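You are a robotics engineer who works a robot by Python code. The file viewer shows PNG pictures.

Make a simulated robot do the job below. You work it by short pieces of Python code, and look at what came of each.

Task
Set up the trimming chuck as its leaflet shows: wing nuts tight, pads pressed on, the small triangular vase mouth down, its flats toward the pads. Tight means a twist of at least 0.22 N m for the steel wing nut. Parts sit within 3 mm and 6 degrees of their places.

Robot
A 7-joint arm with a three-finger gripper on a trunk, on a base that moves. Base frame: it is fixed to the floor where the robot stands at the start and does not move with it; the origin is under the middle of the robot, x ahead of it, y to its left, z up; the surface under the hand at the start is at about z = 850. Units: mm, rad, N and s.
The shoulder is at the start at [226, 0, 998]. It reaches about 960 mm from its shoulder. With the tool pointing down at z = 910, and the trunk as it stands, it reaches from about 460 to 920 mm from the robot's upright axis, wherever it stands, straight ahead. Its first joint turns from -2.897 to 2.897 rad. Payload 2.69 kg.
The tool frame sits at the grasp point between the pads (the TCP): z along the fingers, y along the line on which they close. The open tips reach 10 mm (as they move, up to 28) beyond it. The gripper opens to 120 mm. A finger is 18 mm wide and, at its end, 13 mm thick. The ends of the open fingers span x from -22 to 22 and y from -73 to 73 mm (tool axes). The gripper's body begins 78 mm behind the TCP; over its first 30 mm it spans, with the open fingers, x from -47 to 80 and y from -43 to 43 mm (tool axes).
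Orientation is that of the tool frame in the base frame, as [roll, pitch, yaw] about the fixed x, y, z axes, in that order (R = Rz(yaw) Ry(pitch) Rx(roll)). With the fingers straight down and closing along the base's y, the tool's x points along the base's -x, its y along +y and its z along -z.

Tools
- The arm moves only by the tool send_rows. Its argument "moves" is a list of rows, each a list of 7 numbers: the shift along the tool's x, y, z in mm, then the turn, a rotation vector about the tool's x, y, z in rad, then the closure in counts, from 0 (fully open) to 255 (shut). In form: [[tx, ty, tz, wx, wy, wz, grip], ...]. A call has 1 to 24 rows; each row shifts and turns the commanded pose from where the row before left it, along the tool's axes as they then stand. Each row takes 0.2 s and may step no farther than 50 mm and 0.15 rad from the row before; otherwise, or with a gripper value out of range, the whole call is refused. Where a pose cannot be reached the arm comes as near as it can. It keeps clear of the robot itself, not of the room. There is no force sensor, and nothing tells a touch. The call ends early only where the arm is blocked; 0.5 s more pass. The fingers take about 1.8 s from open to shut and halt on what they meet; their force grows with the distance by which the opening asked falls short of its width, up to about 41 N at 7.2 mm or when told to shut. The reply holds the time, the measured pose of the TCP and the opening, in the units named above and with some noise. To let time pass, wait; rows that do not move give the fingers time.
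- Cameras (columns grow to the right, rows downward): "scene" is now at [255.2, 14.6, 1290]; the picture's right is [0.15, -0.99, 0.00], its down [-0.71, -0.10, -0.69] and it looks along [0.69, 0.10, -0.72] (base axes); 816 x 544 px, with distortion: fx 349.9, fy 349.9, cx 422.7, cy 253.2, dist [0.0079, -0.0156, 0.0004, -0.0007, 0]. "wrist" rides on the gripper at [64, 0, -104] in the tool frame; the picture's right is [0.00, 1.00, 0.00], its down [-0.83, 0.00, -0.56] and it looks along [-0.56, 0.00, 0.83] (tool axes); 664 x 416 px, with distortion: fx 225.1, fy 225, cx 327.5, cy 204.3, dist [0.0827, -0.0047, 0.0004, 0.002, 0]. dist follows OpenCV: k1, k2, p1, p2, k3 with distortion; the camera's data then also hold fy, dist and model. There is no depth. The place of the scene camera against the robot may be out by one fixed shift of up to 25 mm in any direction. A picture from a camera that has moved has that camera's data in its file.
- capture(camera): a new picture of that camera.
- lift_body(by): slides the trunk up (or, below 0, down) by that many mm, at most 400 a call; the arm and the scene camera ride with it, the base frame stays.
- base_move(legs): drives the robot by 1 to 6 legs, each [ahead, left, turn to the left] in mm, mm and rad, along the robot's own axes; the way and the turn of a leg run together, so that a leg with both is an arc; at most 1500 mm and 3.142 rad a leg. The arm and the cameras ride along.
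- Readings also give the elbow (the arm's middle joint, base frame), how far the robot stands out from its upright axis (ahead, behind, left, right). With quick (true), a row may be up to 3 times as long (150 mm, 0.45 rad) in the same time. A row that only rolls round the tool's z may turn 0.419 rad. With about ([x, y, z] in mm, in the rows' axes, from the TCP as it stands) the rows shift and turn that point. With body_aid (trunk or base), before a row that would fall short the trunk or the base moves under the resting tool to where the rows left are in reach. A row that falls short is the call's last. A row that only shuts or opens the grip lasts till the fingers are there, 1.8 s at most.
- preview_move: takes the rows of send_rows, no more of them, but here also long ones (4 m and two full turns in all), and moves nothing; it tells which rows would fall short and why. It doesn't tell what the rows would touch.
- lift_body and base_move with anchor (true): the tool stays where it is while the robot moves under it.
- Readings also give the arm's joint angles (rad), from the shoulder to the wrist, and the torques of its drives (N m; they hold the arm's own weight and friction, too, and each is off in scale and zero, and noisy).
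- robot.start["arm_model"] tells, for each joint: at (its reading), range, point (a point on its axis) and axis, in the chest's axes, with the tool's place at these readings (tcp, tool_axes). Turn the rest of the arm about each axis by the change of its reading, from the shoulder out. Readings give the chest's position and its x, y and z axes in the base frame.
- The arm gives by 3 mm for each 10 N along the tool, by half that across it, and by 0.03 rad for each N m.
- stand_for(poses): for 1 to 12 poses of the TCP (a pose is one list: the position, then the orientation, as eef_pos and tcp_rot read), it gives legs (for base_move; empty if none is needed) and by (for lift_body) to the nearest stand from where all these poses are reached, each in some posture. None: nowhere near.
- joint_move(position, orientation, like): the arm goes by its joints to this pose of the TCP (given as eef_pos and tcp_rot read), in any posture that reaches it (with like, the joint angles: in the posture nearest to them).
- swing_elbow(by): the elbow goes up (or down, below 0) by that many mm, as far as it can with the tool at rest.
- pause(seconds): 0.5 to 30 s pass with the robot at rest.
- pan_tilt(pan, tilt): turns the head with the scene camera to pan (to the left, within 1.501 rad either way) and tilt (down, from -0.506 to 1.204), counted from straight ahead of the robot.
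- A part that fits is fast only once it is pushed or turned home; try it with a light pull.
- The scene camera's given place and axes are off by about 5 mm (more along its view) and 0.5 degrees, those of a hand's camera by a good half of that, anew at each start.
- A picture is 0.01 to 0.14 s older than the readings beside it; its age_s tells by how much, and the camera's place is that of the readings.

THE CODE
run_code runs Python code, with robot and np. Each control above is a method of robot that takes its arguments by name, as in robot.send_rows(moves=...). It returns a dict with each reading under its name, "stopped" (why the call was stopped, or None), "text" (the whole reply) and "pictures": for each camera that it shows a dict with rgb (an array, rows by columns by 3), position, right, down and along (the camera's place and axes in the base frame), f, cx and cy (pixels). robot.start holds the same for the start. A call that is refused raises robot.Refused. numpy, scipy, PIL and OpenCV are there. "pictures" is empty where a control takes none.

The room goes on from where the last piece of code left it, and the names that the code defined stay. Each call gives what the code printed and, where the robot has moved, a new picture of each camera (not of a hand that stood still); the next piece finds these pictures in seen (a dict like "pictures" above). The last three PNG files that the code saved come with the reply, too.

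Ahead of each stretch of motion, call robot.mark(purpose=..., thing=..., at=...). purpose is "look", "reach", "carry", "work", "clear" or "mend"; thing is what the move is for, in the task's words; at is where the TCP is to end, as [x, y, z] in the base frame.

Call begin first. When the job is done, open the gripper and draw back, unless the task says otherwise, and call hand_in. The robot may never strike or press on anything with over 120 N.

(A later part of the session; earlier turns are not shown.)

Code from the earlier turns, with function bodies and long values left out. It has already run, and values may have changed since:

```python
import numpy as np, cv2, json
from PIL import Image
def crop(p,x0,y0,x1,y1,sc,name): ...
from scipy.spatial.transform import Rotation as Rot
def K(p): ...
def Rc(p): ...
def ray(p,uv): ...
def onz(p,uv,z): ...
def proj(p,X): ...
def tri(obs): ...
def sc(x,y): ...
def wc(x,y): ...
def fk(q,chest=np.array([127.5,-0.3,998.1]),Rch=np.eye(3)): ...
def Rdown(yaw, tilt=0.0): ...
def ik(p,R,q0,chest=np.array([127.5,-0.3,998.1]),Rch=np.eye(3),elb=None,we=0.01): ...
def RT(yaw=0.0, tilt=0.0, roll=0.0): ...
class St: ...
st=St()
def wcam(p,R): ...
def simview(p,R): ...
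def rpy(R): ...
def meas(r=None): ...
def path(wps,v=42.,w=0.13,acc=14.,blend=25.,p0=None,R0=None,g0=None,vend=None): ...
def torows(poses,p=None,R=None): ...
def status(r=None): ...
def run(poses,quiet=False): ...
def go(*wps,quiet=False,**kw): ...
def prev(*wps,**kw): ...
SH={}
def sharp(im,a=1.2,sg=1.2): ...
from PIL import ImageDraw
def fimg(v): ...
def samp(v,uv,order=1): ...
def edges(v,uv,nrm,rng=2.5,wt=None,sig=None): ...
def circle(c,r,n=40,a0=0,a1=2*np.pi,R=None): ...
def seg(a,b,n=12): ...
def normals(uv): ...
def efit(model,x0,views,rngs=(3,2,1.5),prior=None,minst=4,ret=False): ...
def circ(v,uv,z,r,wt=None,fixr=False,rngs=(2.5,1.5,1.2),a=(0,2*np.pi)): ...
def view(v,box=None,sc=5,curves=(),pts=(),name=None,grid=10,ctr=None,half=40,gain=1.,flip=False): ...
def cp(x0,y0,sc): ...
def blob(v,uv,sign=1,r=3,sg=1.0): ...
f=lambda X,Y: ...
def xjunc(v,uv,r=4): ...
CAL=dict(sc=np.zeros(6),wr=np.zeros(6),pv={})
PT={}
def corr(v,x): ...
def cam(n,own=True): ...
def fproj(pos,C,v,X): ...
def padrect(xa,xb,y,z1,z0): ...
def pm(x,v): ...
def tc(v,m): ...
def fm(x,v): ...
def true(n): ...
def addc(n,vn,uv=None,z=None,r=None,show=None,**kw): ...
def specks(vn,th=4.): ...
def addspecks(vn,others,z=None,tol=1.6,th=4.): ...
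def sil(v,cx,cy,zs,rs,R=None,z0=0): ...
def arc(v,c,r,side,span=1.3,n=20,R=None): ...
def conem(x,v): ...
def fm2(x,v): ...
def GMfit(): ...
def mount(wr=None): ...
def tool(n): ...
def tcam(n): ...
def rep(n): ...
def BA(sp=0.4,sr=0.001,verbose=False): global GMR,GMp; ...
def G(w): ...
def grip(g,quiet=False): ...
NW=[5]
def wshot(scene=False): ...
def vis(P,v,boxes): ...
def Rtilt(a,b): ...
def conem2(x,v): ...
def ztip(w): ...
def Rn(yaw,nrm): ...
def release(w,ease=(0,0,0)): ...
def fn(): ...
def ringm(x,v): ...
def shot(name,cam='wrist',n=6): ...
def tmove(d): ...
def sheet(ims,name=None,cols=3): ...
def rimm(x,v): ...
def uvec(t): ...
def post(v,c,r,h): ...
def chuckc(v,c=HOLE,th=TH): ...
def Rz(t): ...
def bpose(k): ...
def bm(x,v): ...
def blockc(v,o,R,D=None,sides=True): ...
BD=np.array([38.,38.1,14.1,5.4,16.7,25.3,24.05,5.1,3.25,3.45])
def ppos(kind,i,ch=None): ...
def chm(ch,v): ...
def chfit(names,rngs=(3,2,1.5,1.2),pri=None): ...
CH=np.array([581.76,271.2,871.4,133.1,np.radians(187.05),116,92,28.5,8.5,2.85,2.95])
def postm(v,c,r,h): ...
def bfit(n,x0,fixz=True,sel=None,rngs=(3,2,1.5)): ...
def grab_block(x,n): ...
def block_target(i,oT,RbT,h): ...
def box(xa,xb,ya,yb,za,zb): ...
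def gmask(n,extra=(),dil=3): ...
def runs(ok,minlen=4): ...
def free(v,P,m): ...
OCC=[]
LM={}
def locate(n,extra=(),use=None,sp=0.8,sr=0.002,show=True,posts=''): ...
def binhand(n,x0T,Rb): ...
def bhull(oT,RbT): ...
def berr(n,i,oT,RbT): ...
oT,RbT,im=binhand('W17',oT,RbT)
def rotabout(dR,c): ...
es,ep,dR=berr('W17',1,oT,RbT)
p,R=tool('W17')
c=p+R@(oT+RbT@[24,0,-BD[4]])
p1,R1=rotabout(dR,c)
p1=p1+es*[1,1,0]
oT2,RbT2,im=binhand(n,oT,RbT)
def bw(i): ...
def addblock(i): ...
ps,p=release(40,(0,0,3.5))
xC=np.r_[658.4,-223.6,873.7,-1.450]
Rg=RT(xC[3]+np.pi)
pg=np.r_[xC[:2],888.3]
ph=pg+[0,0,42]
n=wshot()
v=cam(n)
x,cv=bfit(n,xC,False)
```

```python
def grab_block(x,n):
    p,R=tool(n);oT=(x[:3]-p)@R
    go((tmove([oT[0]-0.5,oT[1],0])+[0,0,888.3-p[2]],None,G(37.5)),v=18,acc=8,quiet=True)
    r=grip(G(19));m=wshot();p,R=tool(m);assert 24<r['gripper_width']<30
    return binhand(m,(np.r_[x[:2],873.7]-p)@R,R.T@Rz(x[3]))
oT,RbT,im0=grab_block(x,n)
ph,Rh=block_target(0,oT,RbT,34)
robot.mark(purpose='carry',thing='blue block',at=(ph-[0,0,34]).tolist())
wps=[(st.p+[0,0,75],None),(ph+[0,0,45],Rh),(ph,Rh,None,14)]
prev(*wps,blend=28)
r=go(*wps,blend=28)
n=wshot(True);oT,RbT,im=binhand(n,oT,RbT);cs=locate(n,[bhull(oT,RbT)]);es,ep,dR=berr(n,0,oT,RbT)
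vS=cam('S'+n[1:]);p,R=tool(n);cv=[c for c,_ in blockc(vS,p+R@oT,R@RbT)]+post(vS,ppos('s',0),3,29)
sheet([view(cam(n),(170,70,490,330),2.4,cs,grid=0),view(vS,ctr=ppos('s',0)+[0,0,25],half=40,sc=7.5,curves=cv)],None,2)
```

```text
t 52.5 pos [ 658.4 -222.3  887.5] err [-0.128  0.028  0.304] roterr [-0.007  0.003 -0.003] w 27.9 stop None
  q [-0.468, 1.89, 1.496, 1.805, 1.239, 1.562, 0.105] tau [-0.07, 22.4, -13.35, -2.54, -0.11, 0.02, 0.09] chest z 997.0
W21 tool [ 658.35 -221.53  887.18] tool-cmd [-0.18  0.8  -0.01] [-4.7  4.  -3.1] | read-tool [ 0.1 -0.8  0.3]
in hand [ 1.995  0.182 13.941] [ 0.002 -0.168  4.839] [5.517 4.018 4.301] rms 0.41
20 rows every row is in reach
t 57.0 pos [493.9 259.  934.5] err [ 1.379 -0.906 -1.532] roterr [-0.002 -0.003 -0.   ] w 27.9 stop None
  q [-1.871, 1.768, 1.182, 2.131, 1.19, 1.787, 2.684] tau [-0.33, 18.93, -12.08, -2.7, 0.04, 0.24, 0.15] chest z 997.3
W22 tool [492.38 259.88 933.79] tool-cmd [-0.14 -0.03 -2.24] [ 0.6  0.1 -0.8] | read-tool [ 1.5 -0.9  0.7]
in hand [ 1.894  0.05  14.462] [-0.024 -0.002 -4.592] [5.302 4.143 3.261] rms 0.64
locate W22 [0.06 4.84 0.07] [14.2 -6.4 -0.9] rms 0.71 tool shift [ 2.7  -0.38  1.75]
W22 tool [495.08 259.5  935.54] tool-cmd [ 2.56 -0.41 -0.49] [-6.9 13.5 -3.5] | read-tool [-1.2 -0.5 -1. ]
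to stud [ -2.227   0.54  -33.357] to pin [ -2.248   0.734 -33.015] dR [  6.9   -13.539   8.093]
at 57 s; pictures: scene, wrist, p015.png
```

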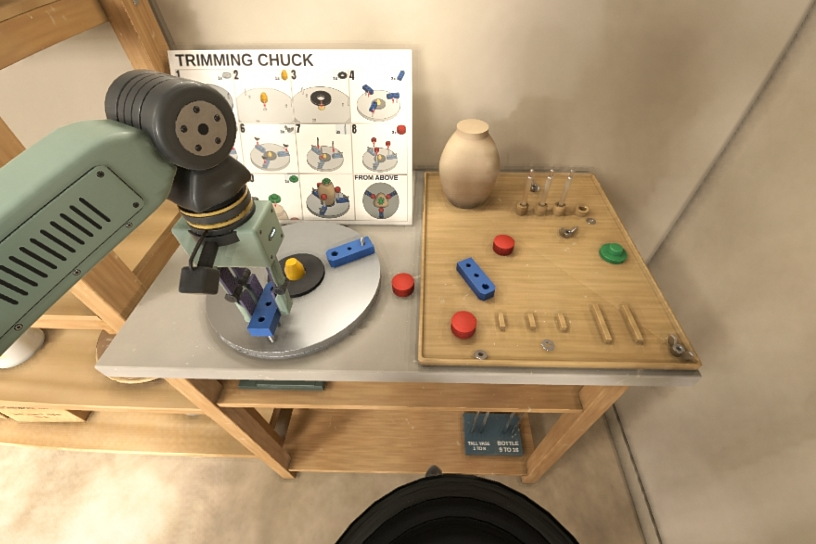

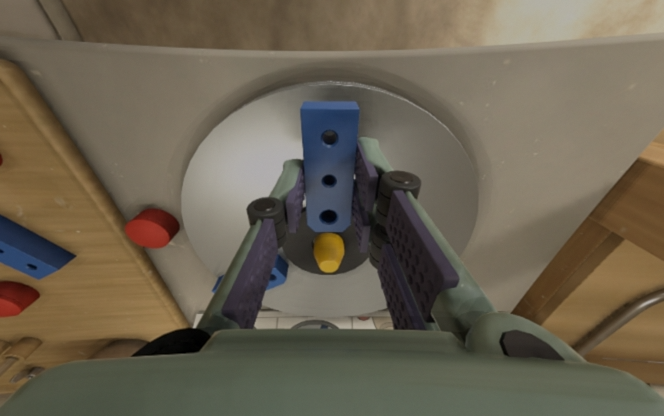

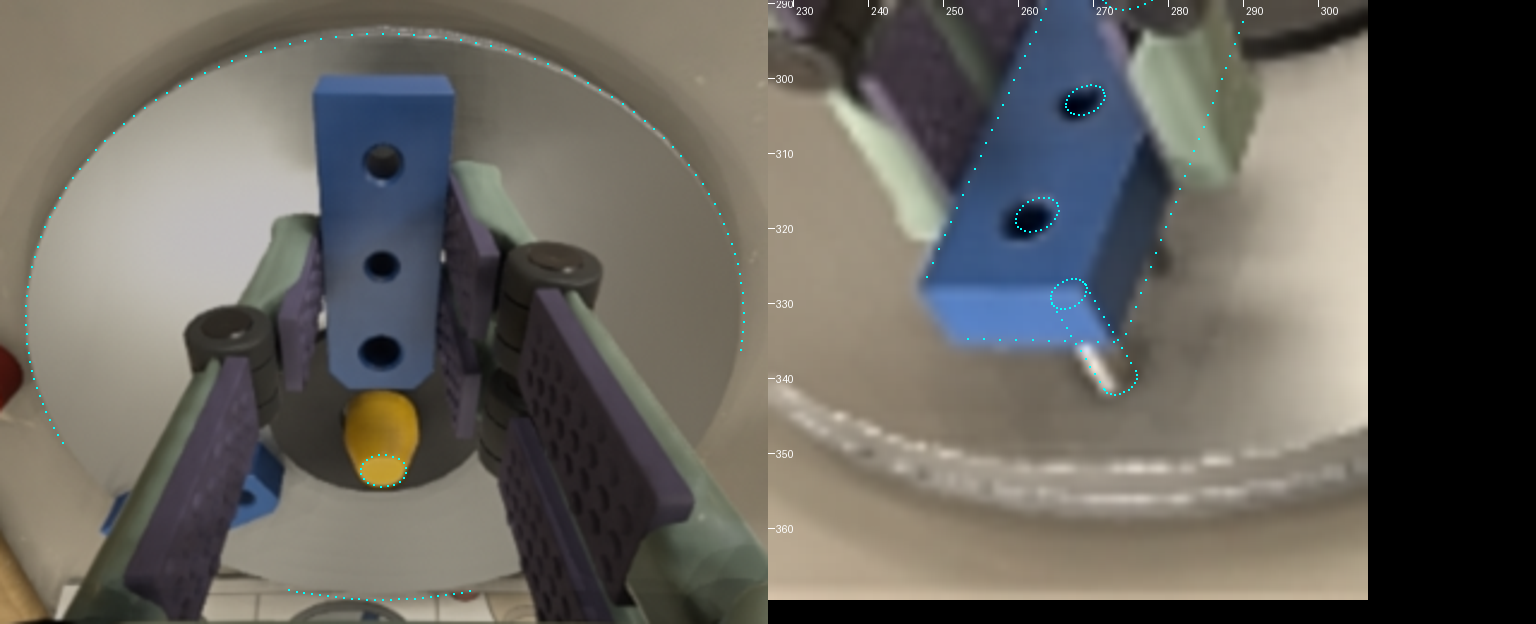

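```python
def readcam(n):
    """correction that would put the camera where the TCP reading says"""
    v=cam(n,False);mp,mR=mount();d=SH[n];C=Rc(v)
    return np.r_[C.T@(d['tcp']+d['R']@mp-v['position']),Rot.from_matrix(C.T@d['R']@mR).as_rotvec()]
_wshot=wshot
def wshot(scene=False):
    n='W%d'%NW[0];shot(n)
    if scene: shot('S%d'%NW[0],'scene')
    NW[0]+=1;CAL['pv'][n]=0.5*readcam(n);rep(n);return n
RZ=CH[2]+6
LM['ring']=lambda v:[arc(v,[CH[0],CH[1],RZ],43.8,'far',1.35,40)]
LM['p3']=lambda v:[circle(PT['p3'],17.8,30)]
def locate(n,extra=(),use=None,sp=0.7,sr=0.0015,posts='',near=False):
    x0=0.5*readcam(n);CAL['pv'][n]=x0;v=cam(n);m=gmask(n,extra);m2=m.copy().astype(np.uint8)
    for P in OCC:
        c=(P-v['position'])@Rc(v)
        if (c[:,2]>5).all(): cv2.fillConvexPoly(m2,cv2.convexHull(np.clip(proj(v,P),-2000,2000).astype(np.int32)),1)
    m2=cv2.dilate(m2,np.ones((5,5),np.uint8))>0
    P=circle(CH[:3],CH[3],200);ok=free(v,P,m2)
    if not near: ok&=((v['position']-P)[:,:2]*(P-CH[:3])[:,:2]).sum(1)<-15*133
    dd=(P-v['position']);T=v['position']+dd*((850-v['position'][2])/dd[:,2])[:,None];ok&=(T-[742,110,0])@uvec(0.121)<-12
    cs=[P[s_] for s_ in runs(ok)]
    for k in (LM if use is None else use):
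        for P in LM[k](v): cs+=[P[s_] for s_ in runs(free(v,P,m2 if k=='ring' else m),3)]
    for k in posts.split():
        for P,_ in postm(v,ppos(k[0],int(k[1])),CH[9] if k[0]=='s' else CH[10],CH[7] if k[0]=='s' else CH[8]): cs+=[P[s_] for s_ in runs(free(v,P,m),3)]
    v0=cam(n,False)
    x,rms=efit(lambda x,vv:[(c,None) for c in cs],x0,[lambda x:corr(v0,x)],(2.5,2,1.5,1.2),prior=[sp/2]*3+[sr/2]*3)
    p0=tool(n)[0];CAL['pv'][n]=x;print('locate',n,(x-x0)[:3].round(2),((x-x0)[3:]*1000).round(1),'rms',round(rms,2),'tool shift',(tool(n)[0]-p0).round(2));rep(n)
    return cs
def binhand(n,x0T,Rb,holes=(6,7,8)):
    t=tcam(n)
    def f(x,v):
        R=Rb@Rot.from_rotvec(x[3:6]).as_matrix();D=BD.copy();D[7:]=x[6:9];c=blockc(v,x[:3],R,D,sides=False);c2=blockc(v,x[:3],R,D,sides=True)
        return [c[i] for i in (0,2,3,4)+tuple(holes)]+[c2[0],(c[1][0][:7],None),(c[5][0][-7:],None),(c[1][0][-5:],None),(c[5][0][:5],None)]
    x,rms=efit(f,np.r_[x0T,0,0,0,BD[7:]],[t],(2,1.5,1.2),prior=[5,5,.05,.0005,.0005,.2,1,1,1])
    R=Rb@Rot.from_rotvec(x[3:6]).as_matrix();print('in hand',x[:3],x[3:6]*1000,x[6:],'rms',round(rms,2))
    return x[:3],R,view(t,(280,90,380,245),4,[c for c,_ in f(x,t)],gain=1.3,grid=20)
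for m in ['W17','W18','W19']: locate(m,[bhull(oT,RbT)])
oT,RbT,im=binhand(n,[1.995,.18,13.94],RbT)
cs=locate(n,[bhull(oT,RbT)]);es,ep,dR=berr(n,0,oT,RbT)
p,R=tool(n);xs0=np.r_[p+R@oT,CH[4]]
f=lambda x,v:[c for i,c in enumerate(blockc(v,x[:3],Rz(x[3]))) if i in(0,7,8)]+[(blockc(v,x[:3],Rz(x[3]))[1][0][:7],None),(blockc(v,x[:3],Rz(x[3]))[5][0][-7:],None),blockc(v,x[:3],Rz(x[3]),sides=False)[0]]
xs,rms=efit(f,xs0,[vS],(2,1.5),prior=[5,5,.001,.001]);print('scene says',xs-xs0,rms)
sheet([view(cam(n),(110,70,490,330),2.4,cs,grid=0),im],None,2)
```

```text
locate W17 [-0.19 -0.05  0.65] [-1.7 -1.1  5.1] rms 0.4 tool shift [-0.06  0.57 -0.47]
W17 tool [636.6  199.09 937.98] tool-cmd [-0.23  0.7  -0.14] [-4.3  5.6 -3.6] | read-tool [ 0.4 -1.1  0.6]
locate W18 [0.01 0.9  0.01] [-0.4 -0.2  5.1] rms 0.49 tool shift [-0.49  0.63  0.52]
W18 tool [636.24 198.5  925.45] tool-cmd [-0.54  0.79  0.25] [ 0.5  0.  -9. ] | read-tool [ 0.2 -0.5 -1.1]
locate W19 [0.34 0.76 0.19] [-0.1 -0.   1.6] rms 0.45 tool shift [-0.72  0.39  0.27]
W19 tool [635.92 198.93 903.55] tool-cmd [-0.87  1.22  3.84] [ 0.2 -3.3 -6.6] | read-tool [ 0.5 -0.1  0.4]
in hand [ 2.243  0.053 13.965] [-0.015 -0.36   0.101] [5.285 4.115 3.253] rms 0.39
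locate W22 [-0.26  1.08 -0.53] [-0.1 -1.4 -1.2] rms 0.39 tool shift [ 0.66 -0.36  1.04]
W22 tool [493.8  259.08 935.19] tool-cmd [ 1.28 -0.82 -0.84] [-2.3 -1.8 -0.2] | read-tool [ 0.1 -0.1 -0.7]
to stud [ -1.085   0.936 -33.101] to pin [ -1.098   1.049 -33.129] dR [2.267 1.482 4.74 ]
scene says [ 0.297  1.645 -0.    -0.001] 0.3819571777496828
at 57 s; pictures: p016.png
```

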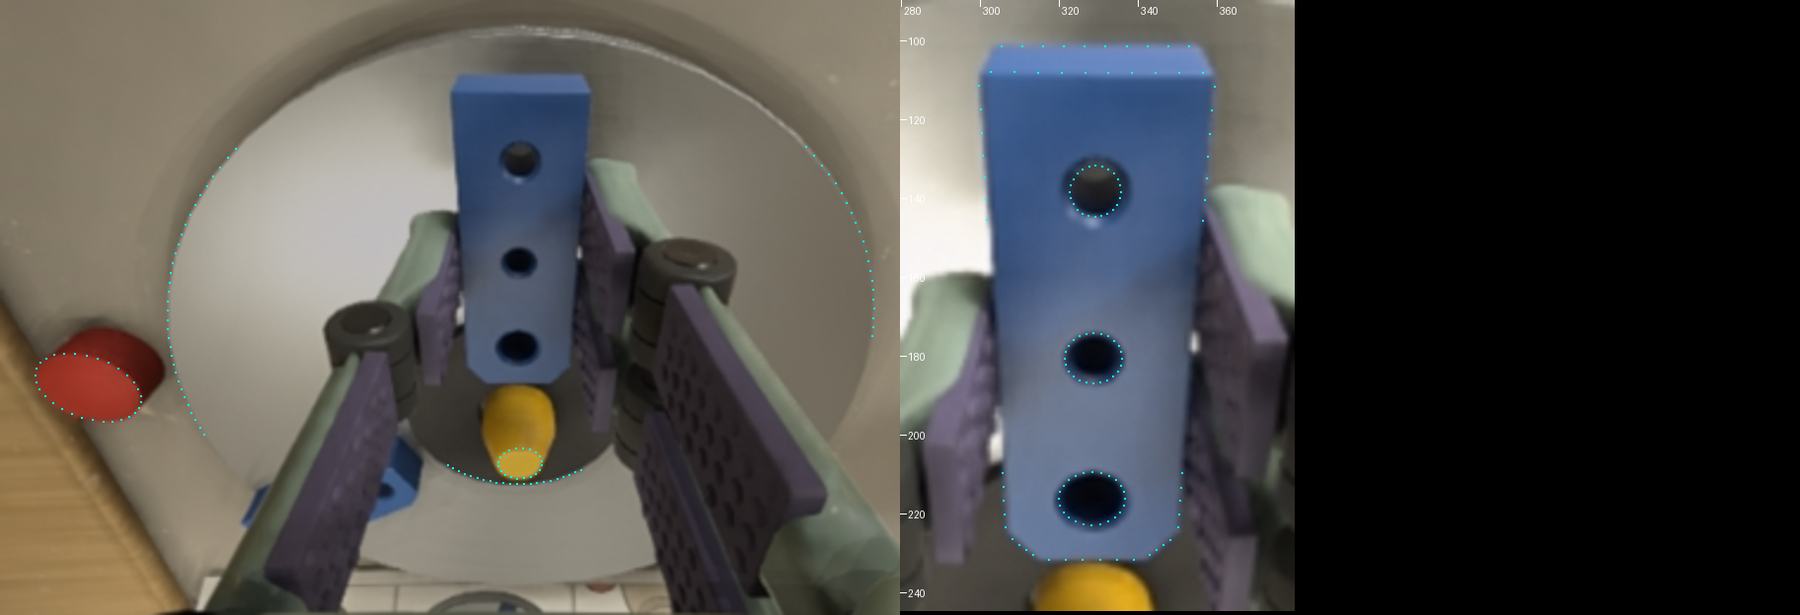

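```python
p1=st.p+[-1.1,0.45,0]
r=go((p1+[0,0,-2],None,None,4),(p1+[0,0,es[2]+22],None,None,4),acc=5,blend=1)
n=wshot();oT2,RbT2,im=binhand(n,oT,RbT);locate(n,[bhull(oT,RbT)]);berr(n,0,oT2,RbT2);sheet([im])
```

```text
t 58.2 pos [491.9 259.9 925.2] err [ 0.479 -0.456  0.269] roterr [ 0.001 -0.005 -0.   ] w 27.9 stop None
  q [-1.88, 1.752, 1.197, 2.149, 1.213, 1.775, 2.684] tau [-1.03, 17.9, -10.88, -1.82, -0.34, 1.0, 0.13] chest z 997.3
W23 tool [491.29 260.34 925.34] tool-cmd [-0.14 -0.02  0.41] [ 0.3 -4.8 -0.8] | read-tool [ 0.6 -0.4 -0.1]
in hand [ 2.235  0.051 13.963] [-0.02  -0.172 -0.172] [5.426 4.198 3.282] rms 0.44
locate W23 [-0.5   0.93  0.45] [-0.1 -0.5 -1. ] rms 0.44 tool shift [ 1.09 -0.43  0.14]
W23 tool [492.38 259.9  925.49] tool-cmd [ 0.96 -0.45  0.55] [-0.6 -4.9 -0.2] | read-tool [-0.5 -0.  -0.3]
to stud [  0.237   0.064 -23.318] to pin [  0.223   0.18  -23.421] dR [0.629 4.402 4.889]
at 58 s; pictures: scene, wrist, p017.png
```

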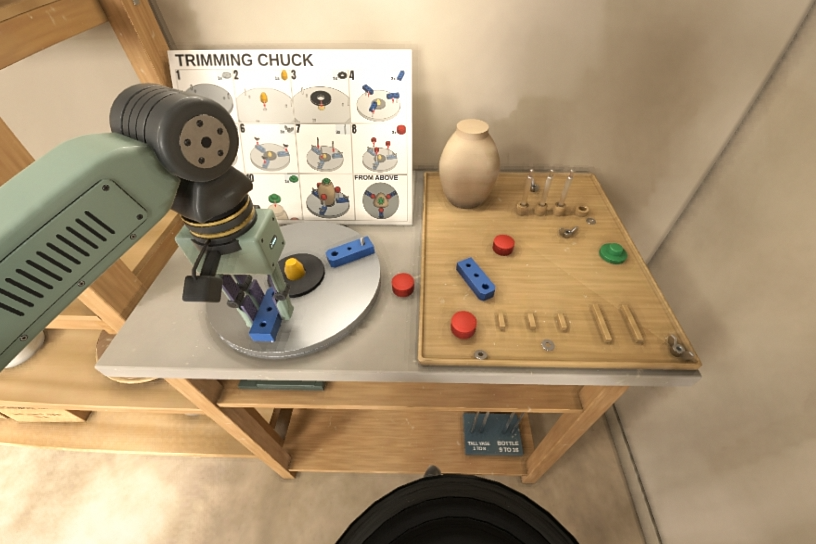

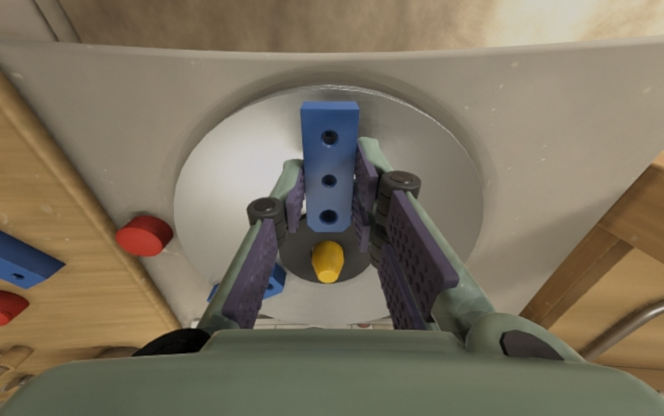

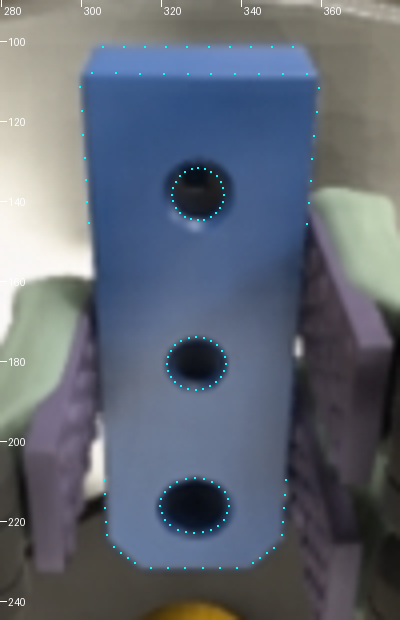

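```python
r=go((st.p+[0.4,0,-11],None,None,8),(st.p+[0.4,0,-25.5],None,None,4),acc=5,blend=1)
n=wshot(True);oT2,RbT2,im=binhand(n,oT,RbT,(6,7));locate(n,[bhull(oT,RbT)]);berr(n,0,oT2,RbT2)
sheet([im,view(cam('S'+n[1:]),ctr=ppos('p',0)+[0,0,10],half=40,sc=7.5)])
```

```text
t 59.7 pos [493.  260.2 901.9] err [ 1.179 -0.156  2.469] roterr [-0.002 -0.001 -0.   ] w 27.9 stop None
  q [-1.88, 1.723, 1.246, 2.173, 1.258, 1.752, 2.679] tau [-0.19, 16.8, -9.48, -1.77, -0.02, 0.08, 0.11] chest z 997.5
W24 tool [492.72 260.94 902.58] tool-cmd [0.9  0.58 3.15] [-0.9 -0.4  0. ] | read-tool [ 0.3 -0.7 -0.7]
in hand [ 2.088  0.072 13.964] [-0.017 -0.409 -0.557] [5.525 4.175 3.45 ] rms 0.42
locate W24 [-0.53 -0.2   0.32] [ 2.3 -2.3 -2.2] rms 0.4 tool shift [-0.11 -0.82 -0.52]
W24 tool [492.6  260.11 902.06] tool-cmd [ 0.78 -0.24  2.63] [-4.2  1.5  0.6] | read-tool [ 0.4  0.1 -0.2]
to stud [ 0.071 -0.062 -0.075] to pin [ 0.058  0.044 -0.008] dR [ 4.28  -2.289  4.424]
at 60 s; pictures: scene, wrist, p018.png
```

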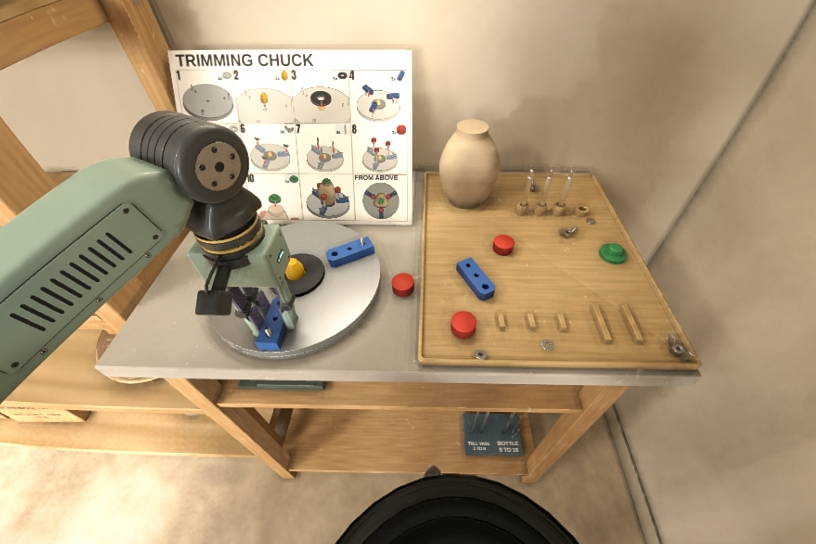

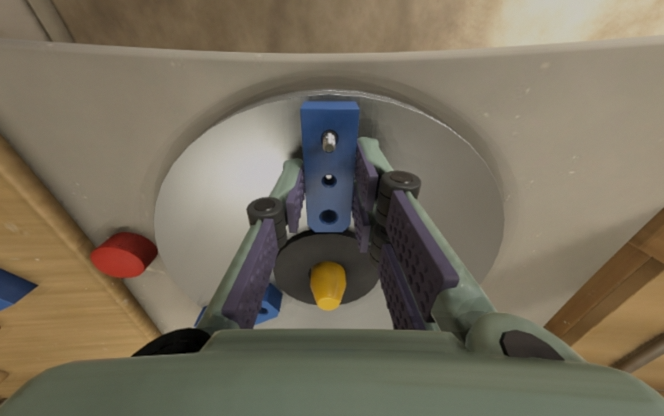

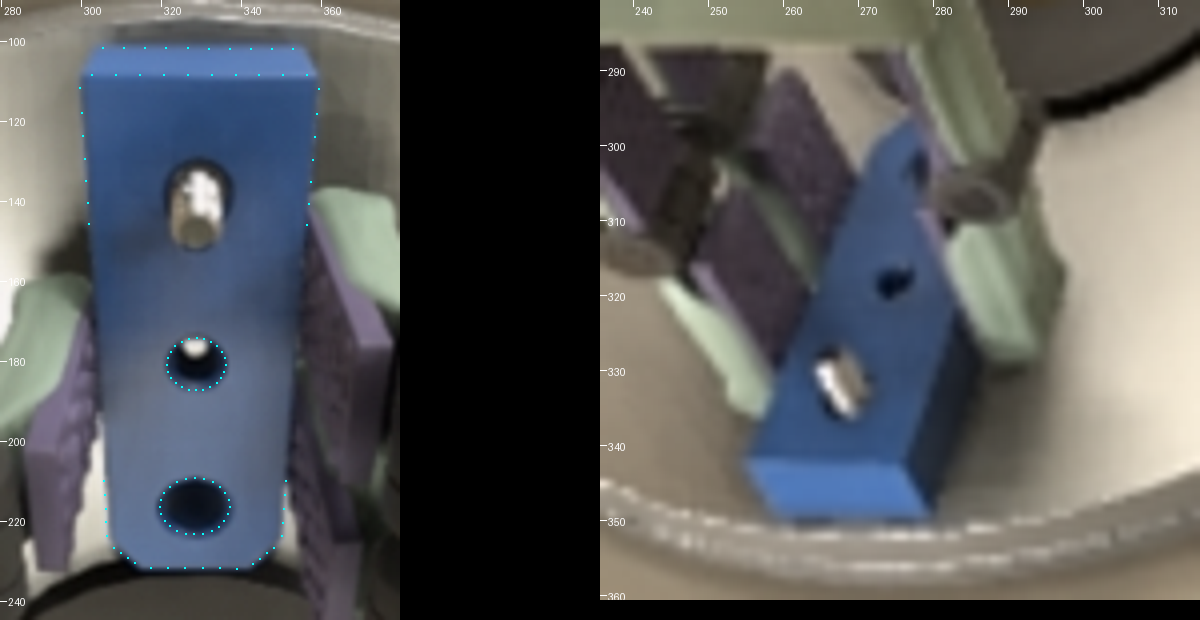

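```python
addblock(0)
def masked(f,x0,v,m):
    """keep only the pieces of the curves of f that the mask leaves free"""
    idx=[(i,s_) for i,(P,_) in enumerate(f(np.array(x0,float),v)) for s_ in runs(free(v,P,m),3)]
    def g(x,vv):
        c=f(x,vv);return [(c[i][0][s_],c[i][1]) for i,s_ in idx]
    return g
def binhand(n,x0T,Rb,holes=(6,7,8)):
    t=tcam(n)
    def f(x,v):
        R=Rb@Rot.from_rotvec(x[3:6]).as_matrix();D=BD.copy();D[7:]=x[6:9];c=blockc(v,x[:3],R,D,sides=False);c2=blockc(v,x[:3],R,D,sides=True)
        return [c[i] for i in (0,1,2,3,4,5)+tuple(holes)]+([c2[0]] if Rb[0,0]>0 else [c2[3]])
    x0=np.r_[x0T,0,0,0,BD[7:]];g=masked(f,x0,t,gmask(n,dil=2))
    x,rms=efit(g,x0,[t],(2.5,1.5,1.2),prior=[5,5,.05,.0005,.0005,.2,1,1,1])
    R=Rb@Rot.from_rotvec(x[3:6]).as_matrix();print('in hand',x[:3],x[3:6]*1000,x[6:],'rms',round(rms,2))
    return x[:3],R,view(t,(280,90,380,245),4,[c for c,_ in g(x,t)],gain=1.3,grid=20)
ps,p=release(40,(0,0,2.2))
robot.mark(purpose='clear',thing='blue block',at=(p+[0,0,60]).tolist());run(ps,True)
xA=np.r_[620.5,-13.06,873.8,0.612]
Rg=RT(xA[3]);pg=np.r_[xA[:2],888.3];ph=pg+[0,0,42]
robot.mark(purpose='reach',thing='blue block',at=pg.tolist())
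r=go((p+[0,0,62],None),(ph+[-10,22,38],Rg,G(42)),(ph,Rg),blend=40)
n=wshot();v=cam(n);x,cv=bfit(n,xA,False)
sheet([view(v,(250,50,410,230),4,cv,gain=1.3,grid=20)])
```

```text
t 63.4 pos [619.1 -14.3 931.4] err [-1.4  -1.24  1.1 ] roterr [-0.002  0.002 -0.   ] w 42.0 stop None
  q [-1.079, 1.899, 1.29, 2.07, 1.147, 1.648, 1.477] tau [-0.02, 19.11, -12.55, -3.22, -0.09, 0.01, 0.13] chest z 999.6
W25 tool [619.6  -13.48 931.05] tool-cmd [-0.9  -0.42  0.75] [-1.5  2.2 -1.8] | read-tool [-0.5 -0.8  0.3]
block [619.555 -13.497 873.771   0.611] rms 0.6 in tool [-0.106  0.012 57.279] dir [-1.     0.    -0.003]
at 63 s; pictures: scene, wrist, p019.png
```

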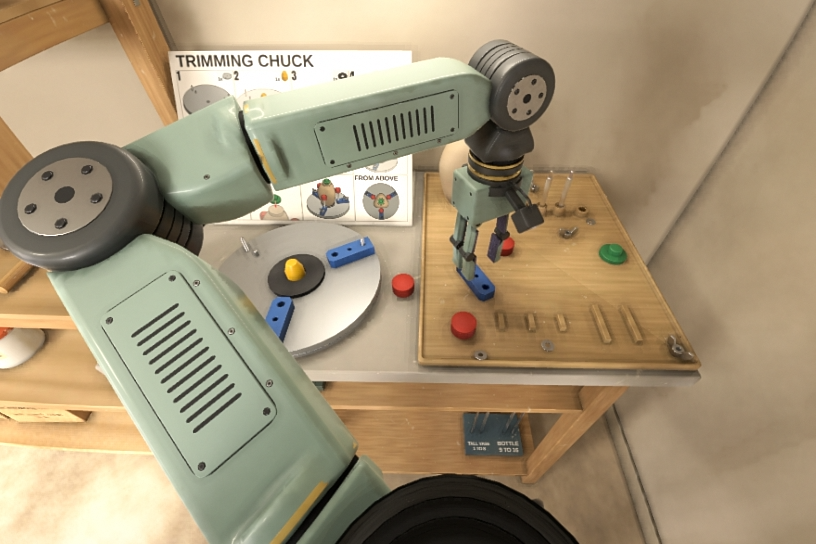

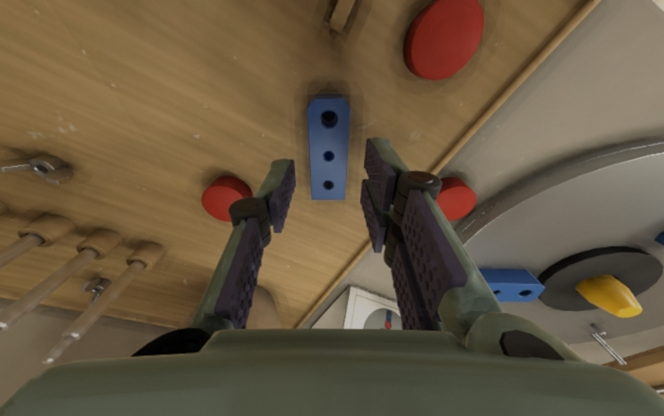

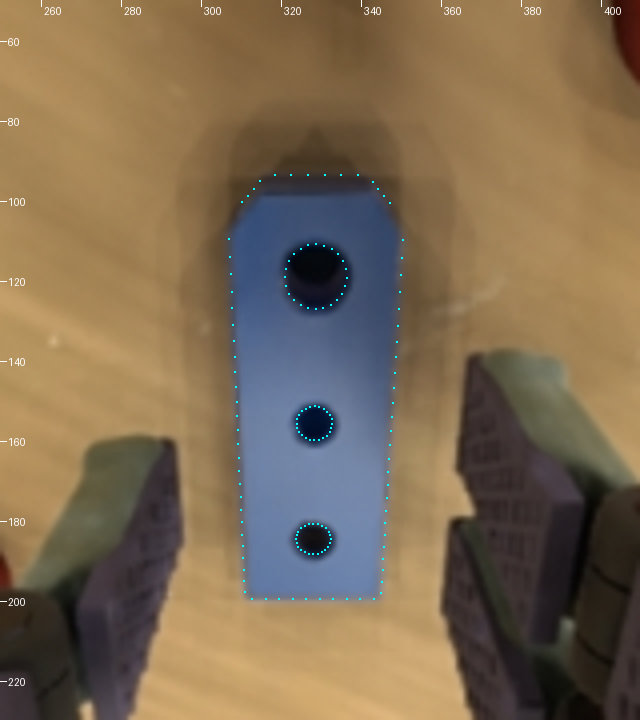

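```python
oT,RbT,im0=grab_block(x,n)
ph,Rh=block_target(2,oT,RbT,34)
robot.mark(purpose='carry',thing='blue block',at=(ph-[0,0,34]).tolist())
wps=[(st.p+[0,0,80],None),(ph+[0,0,45],Rh),(ph,Rh,None,14)]
r=go(*wps,blend=28)
n=wshot(True);oT,RbT,im=binhand(n,oT,RbT);cs=locate(n,[bhull(oT,RbT)]);es,ep,dR=berr(n,2,oT,RbT)
vS=cam('S'+n[1:]);p,R=tool(n);cv=[c for c,_ in blockc(vS,p+R@oT,R@RbT)]+post(vS,ppos('s',2),3,29)
sheet([view(cam(n),(130,0,530,300),2.2,cs,grid=0),view(vS,ctr=ppos('s',2)+[0,0,25],half=40,sc=7.5,curves=cv)],None,2)
```

```text
t 65.7 pos [621.7 -12.2 888.5] err [0.711 0.502 0.95 ] roterr [-0.001  0.002 -0.002] w 28.2 stop None
  q [-1.077, 1.85, 1.372, 2.117, 1.229, 1.59, 1.459] tau [-0.18, 18.86, -12.4, -2.74, -0.07, 0.08, 0.06] chest z 999.6
W26 tool [621.12 -12.74 888.6 ] tool-cmd [ 0.13 -0.04  1.05] [-1.   1.8 -2.4] | read-tool [ 0.6  0.5 -0.1]
in hand [ 0.963  0.349 14.455] [ 0.013 -0.122 -3.126] [5.625 3.779 3.939] rms 0.53
t 69.5 pos [617.9 355.1 936.6] err [-0.444 -1.598  0.047] roterr [-0.002  0.001  0.001] w 28.2 stop None
  q [-1.559, 1.829, 1.381, 1.573, 1.304, 1.756, 1.904] tau [-0.05, 25.01, -13.49, -2.17, -0.02, 0.11, 0.12] chest z 997.7
W27 tool [617.95 355.98 936.7 ] tool-cmd [-0.39 -0.72  0.15] [-2.   1.7  0.3] | read-tool [-0.1 -0.9 -0.1]
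in hand [ 1.223  0.196 14.456] [-0.001 -0.249  4.711] [5.136 3.402 3.524] rms 0.44
locate W27 [-0.37  0.6   0.94] [-0.6 -0.3 -0.2] rms 0.23 tool shift [ 0.78  0.85 -0.41]
W27 tool [618.73 356.83 936.29] tool-cmd [ 0.39  0.13 -0.26] [-1.6  1.2  0.3] | read-tool [-0.8 -1.7  0.3]
to stud [ -0.284   0.169 -33.704] to pin [ -0.396   0.215 -33.744] dR [ 1.32  -1.081 -5.021]
at 70 s; pictures: scene, wrist, p020.png
```

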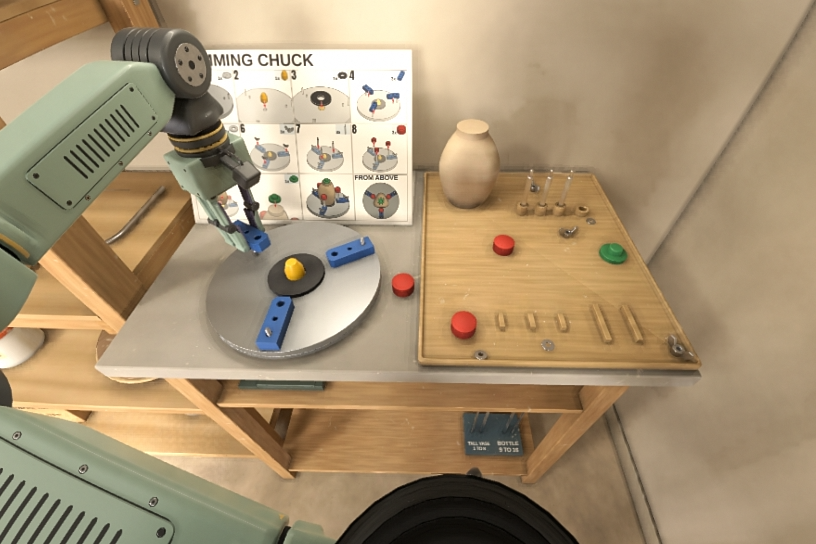

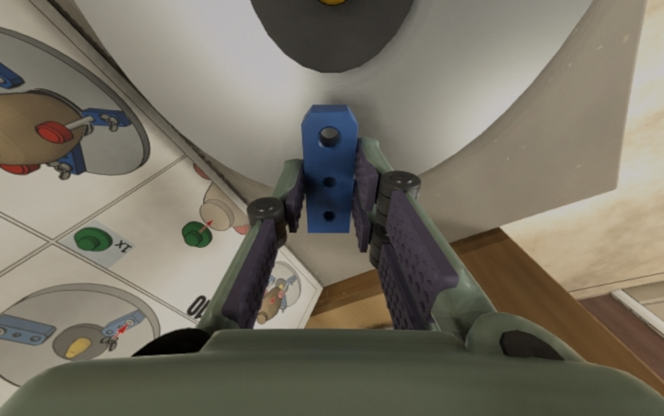

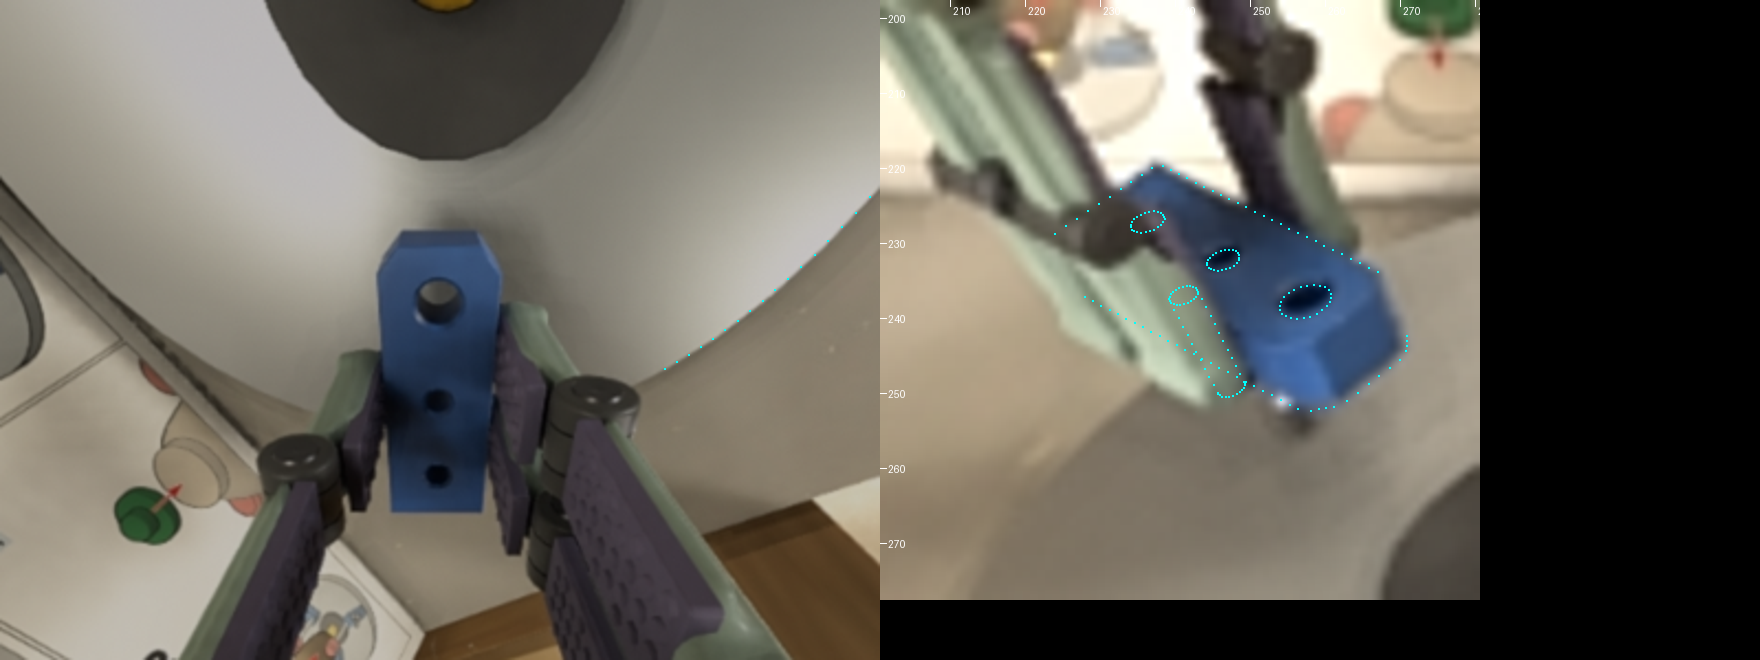

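```python
def silc(v,c,r,n=80,mg=3):
    C=v['position']-np.asarray(c,float);D=np.hypot(C[0],C[1])
    return circle(c,r,n) if D<r-mg else arc(v,c,r,'far',np.pi-np.arccos(np.clip((r-mg)/D,-1,1))-0.1,n//2)
LM['ring']=lambda v:[silc(v,[CH[0],CH[1],RZ],43.75)]
cs=locate(n,[bhull(oT,RbT)]);es,ep,dR=berr(n,2,oT,RbT)
assert np.hypot(*es[:2])<1.6
p1=st.p+es*[1,1,0]
r=go((p1+[0,0,-2],None,None,4),(p1+[0,0,es[2]+22],None,None,4),acc=5,blend=1)
n=wshot();oT2,RbT2,im=binhand(n,oT,RbT);cs=locate(n,[bhull(oT,RbT)]);es,ep,dR=berr(n,2,oT2,RbT2);sheet([im])
```

```text
locate W27 [-0.48  1.67  2.76] [ 0.7 -0.1 -0.1] rms 0.46 tool shift [ 1.53  2.45 -1.42]
W27 tool [619.48 358.42 935.28] tool-cmd [ 1.14  1.72 -1.27] [-2.7  1.9  0.3] | read-tool [-1.6 -3.3  1.3]
to stud [ -1.011  -1.392 -32.659] to pin [ -1.122  -1.345 -32.73 ] dR [ 2.459 -1.829 -5.018]
Traceback (most recent call last):
  File "code50", line 7, in <module>
    assert np.hypot(*es[:2])<1.6
           ^^^^^^^^^^^^^^^^^^^^^
AssertionError
at 70 s; pictures: none, as the robot has not moved
```

```python
vs=[cam(k) for k in ['W17','W19','W22','W24','W25','S17','S27']]
MS={v['nm']:(gmask(v['nm'],[box(-41,41,-15,15,12,33)]) if v['nm'][0]=='W' else np.zeros((544,816),bool)) for v in vs}
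def rm(x,v):
    c=[x[0],x[1],x[2]];o=[(arc(v,c,x[3],'far',1.4,40),None)]
    if v['nm'] in('W25','S17','S27'): o.append((arc(v,[x[0],x[1],CH[2]+0.3],x[3],'near',1.2,30),None))
    return o
x0=[CH[0],CH[1],RZ,43.75];gs={v['nm']:masked(rm,x0,v,MS[v['nm']]) for v in vs}
x,rms=efit(lambda x,v:gs[v['nm']](x,v),x0,vs,(2.5,2,1.5));print(x,rms);RINGW=x
LM['ring']=lambda v:[silc(v,RINGW[:3],RINGW[3])]
cs=locate(n,[bhull(oT,RbT)]);es,ep,dR=berr(n,2,oT,RbT)
def scene_block(n,oT,RbT,sel):
    p,R=tool(n);Rb=R@RbT;xs0=np.r_[p+R@oT];vS=cam('S'+n[1:])
    xs,rms=efit(lambda x,v:[c for i,c in enumerate(blockc(v,x,Rb)) if i in sel],xs0,[vS],(2,1.5),prior=[5,5,.001]);print('scene says',xs-xs0,rms)
scene_block(n,oT,RbT,(3,4,5,6,7))
sheet([view(cam(n),(130,0,630,200),3,cs,grid=0)])
```

```text
[581.392 270.191 878.157  43.864] 0.43644398099757725
locate W27 [-0.5   1.18  1.68] [ 0.1 -0.2 -0.2] rms 0.3 tool shift [ 1.21  1.56 -0.76]
W27 tool [619.16 357.53 935.94] tool-cmd [ 0.82  0.83 -0.61] [-2.2  1.5  0.3] | read-tool [-1.3 -2.4  0.7]
to stud [ -0.706  -0.516 -33.338] to pin [ -0.817  -0.47  -33.395] dR [ 1.983 -1.385 -5.02 ]
scene says [ 0.854  0.453 -0.   ] 0.27302794625122445
at 70 s; pictures: p021.png
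```

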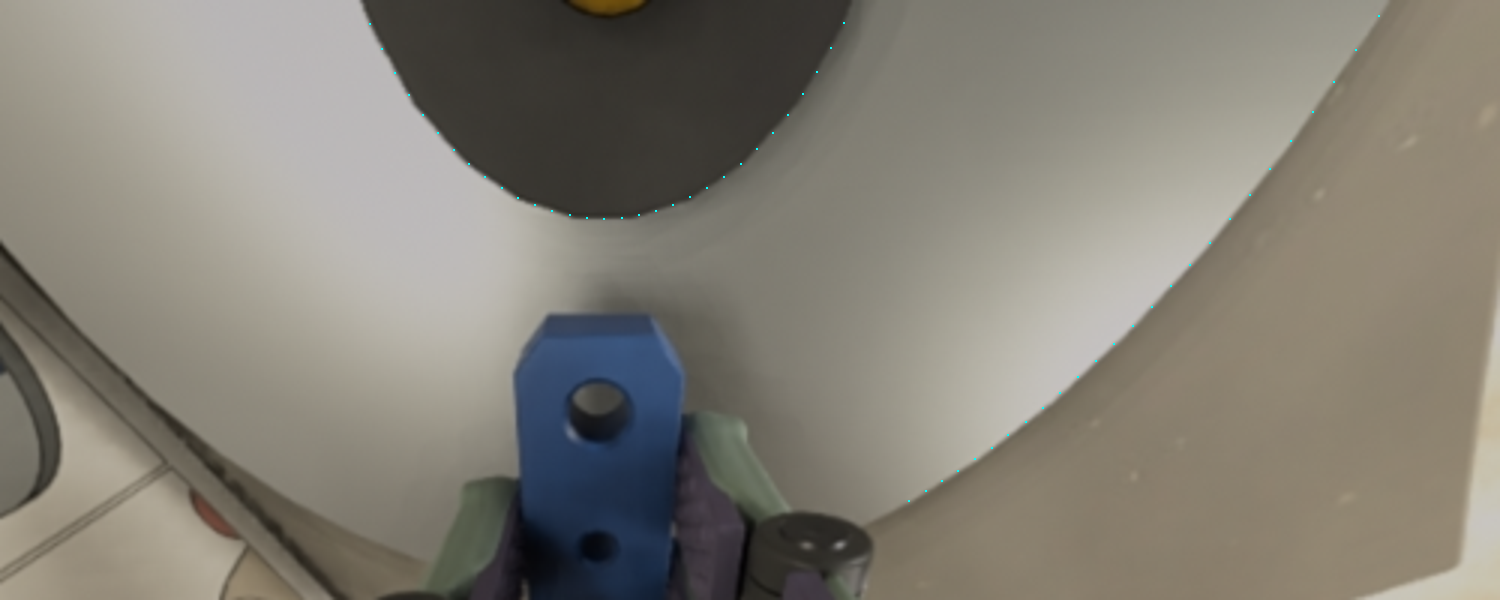

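```python
p1=st.p+[-0.6,-0.3,0]
r=go((p1+[0,0,-2],None,None,4),(p1+[0,0,-11.8],None,None,4),acc=5,blend=1)
n=wshot();oT2,RbT2,im=binhand(n,oT,RbT);cs=locate(n,[bhull(oT,RbT)]);es,ep,dR=berr(n,2,oT2,RbT2)
if -es[2]<24.5 and np.linalg.norm(oT2-oT)<0.6:
    r=go((st.p+[0,0,-11],None,None,8),(st.p+[0,0,es[2]-2.5],None,None,4),acc=5,blend=1)
    n=wshot(True);oT2,RbT2,im=binhand(n,oT,RbT,(6,7));locate(n,[bhull(oT,RbT)]);berr(n,2,oT2,RbT2)
sheet([im])
```

```text
t 70.6 pos [618.  354.5 923.9] err [ 0.256 -1.898 -0.853] roterr [-0.003  0.004 -0.002] w 28.2 stop None
  q [-1.562, 1.815, 1.393, 1.588, 1.316, 1.742, 1.901] tau [-0.15, 24.95, -13.8, -1.52, -0.07, -0.1, 0.09] chest z 997.7
W28 tool [617.86 355.92 924.45] tool-cmd [ 0.12 -0.48 -0.3 ] [-1.9  2.4 -2. ] | read-tool [ 0.1 -1.4 -0.6]
in hand [ 1.194  0.221 14.462] [ 0.007 -0.181 -0.844] [5.857 3.392 3.507] rms 0.5
locate W28 [-0.66  1.55  0.57] [ 0.3 -0.2 -0.2] rms 0.29 tool shift [1.23 1.19 0.37]
W28 tool [619.1  357.11 924.82] tool-cmd [1.35 0.71 0.07] [-2.3  2.3 -2. ] | read-tool [-1.1 -2.6 -0.9]
to stud [ -0.669  -0.105 -22.203] to pin [ -0.71   -0.088 -22.265] dR [ 1.884 -2.126 -1.859]
t 72.0 pos [617.8 355.3 903.1] err [ 0.056 -1.098  3.05 ] roterr [ 0.     0.    -0.002] w 28.2 stop None
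  q [-1.571, 1.785, 1.419, 1.62, 1.346, 1.71, 1.89] tau [-0.14, 22.34, -11.19, -1.52, -0.48, 0.26, 0.15] chest z 997.9
W29 tool [618.06 356.47 902.59] tool-cmd [0.32 0.07 2.54] [ 1.4 -0.5 -1.6] | read-tool [-0.3 -1.2  0.5]
in hand [ 1.143  0.353 14.461] [-0.006 -0.214 -2.147] [5.693 3.462 3.45 ] rms 0.52
locate W29 [ 0.01 -0.03 -0.04] [0.1 0.  0. ] rms 0.14 tool shift [-0.03 -0.05  0.01]
W29 tool [618.03 356.42 902.6 ] tool-cmd [0.29 0.02 2.55] [ 1.3 -0.4 -1.6] | read-tool [-0.2 -1.1  0.5]
to stud [ 0.388  0.384 -0.084] to pin [ 0.368  0.392 -0.04 ] dR [-1.74   0.611 -0.915]
at 72 s; pictures: scene, wrist, p022.png
```

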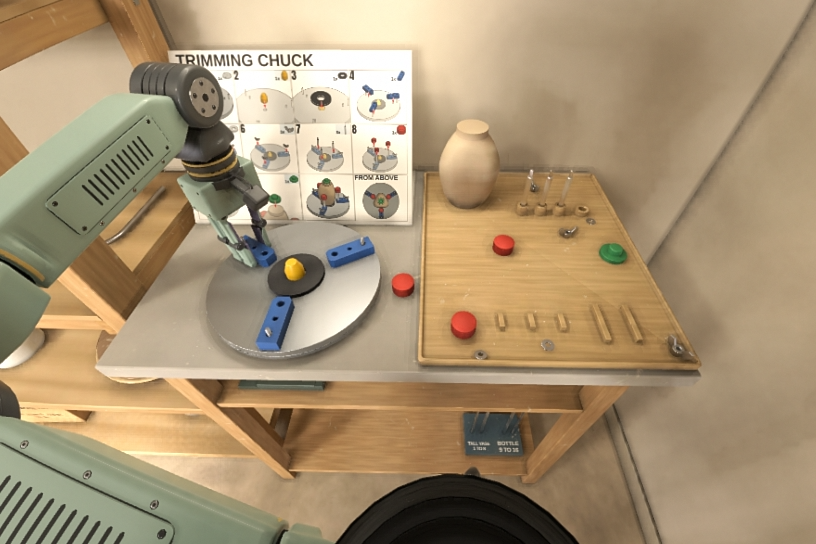

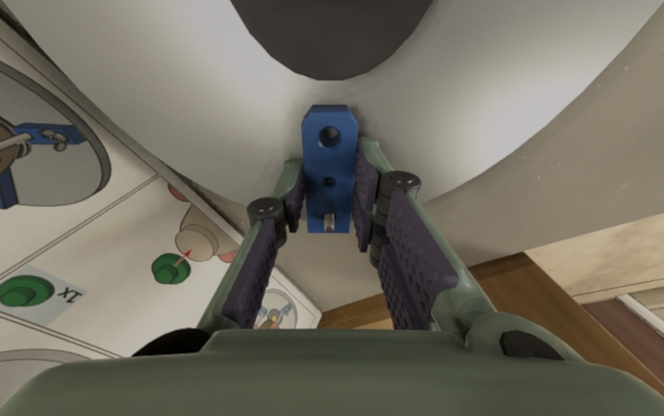

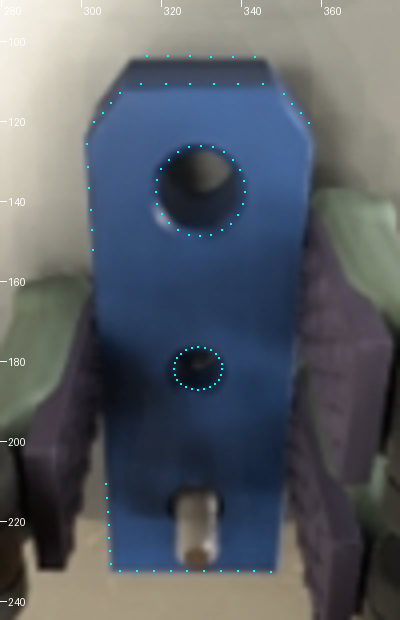

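```python
addblock(2)
def ortho(v,c,half,z,sc=6,ang=0.121,gain=1.3,curves=()):
    hx,hy=(half,half) if np.isscalar(half) else half
    nx,ny=int(2*hx*sc),int(2*hy*sc);j,i=np.meshgrid(np.arange(ny),np.arange(nx));u=uvec(ang);w_=uvec(ang+np.pi/2)
    X=np.array([c[0],c[1],z])+((hx-(i+.5)/sc)[...,None]*u+(hy-(j+.5)/sc)[...,None]*w_)
    uv=fproj(v['position'],Rc(v),v,X).astype(np.float32)
    im=Image.fromarray(np.clip(cv2.remap(v['rgb'],uv[...,0],uv[...,1],cv2.INTER_CUBIC)*float(gain),0,255).astype(np.uint8));d=ImageDraw.Draw(im)
    for t in range(-int(hx)//10*10,int(hx)+1,10): d.line([0,(hx-t)*sc,8,(hx-t)*sc],fill='white');d.text((10,(hx-t)*sc-5),str(t),fill='white')
    for t in range(-int(hy)//10*10,int(hy)+1,10): d.line([(hy-t)*sc,0,(hy-t)*sc,8],fill='white');d.text(((hy-t)*sc-6,10),str(t),fill='white')
    for P in curves:
        q=np.asarray(P)-[c[0],c[1],0];d.line([((hy-a@w_)*sc,(hx-a@u)*sc) for a in q],fill=(0,255,255))
    return im
for k in ['W15','W20','W21','W16']:
    if k not in CAL['pv']: CAL['pv'][k]=0.5*readcam(k)
ims=[ortho(cam('W11'),PT['w2'],(45,60),857,5),ortho(cam('W20'),PT['w3'],(45,60),857,5)]
ims+=[view(cam('W10'),ctr=[490.5,-25,861],half=(24,18),sc=12.5,gain=1.3),view(cam('W20'),(510,20,630,110),5,gain=1.3),view(cam('W0'),ctr=[490.5,-25,861],half=(24,18),sc=12.5,gain=1.3),view(cam('W20'),(160,160,240,220),7.5,gain=1.3)]
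sheet(ims,None,3)
```

```text
at 72 s; pictures: p023.png
```

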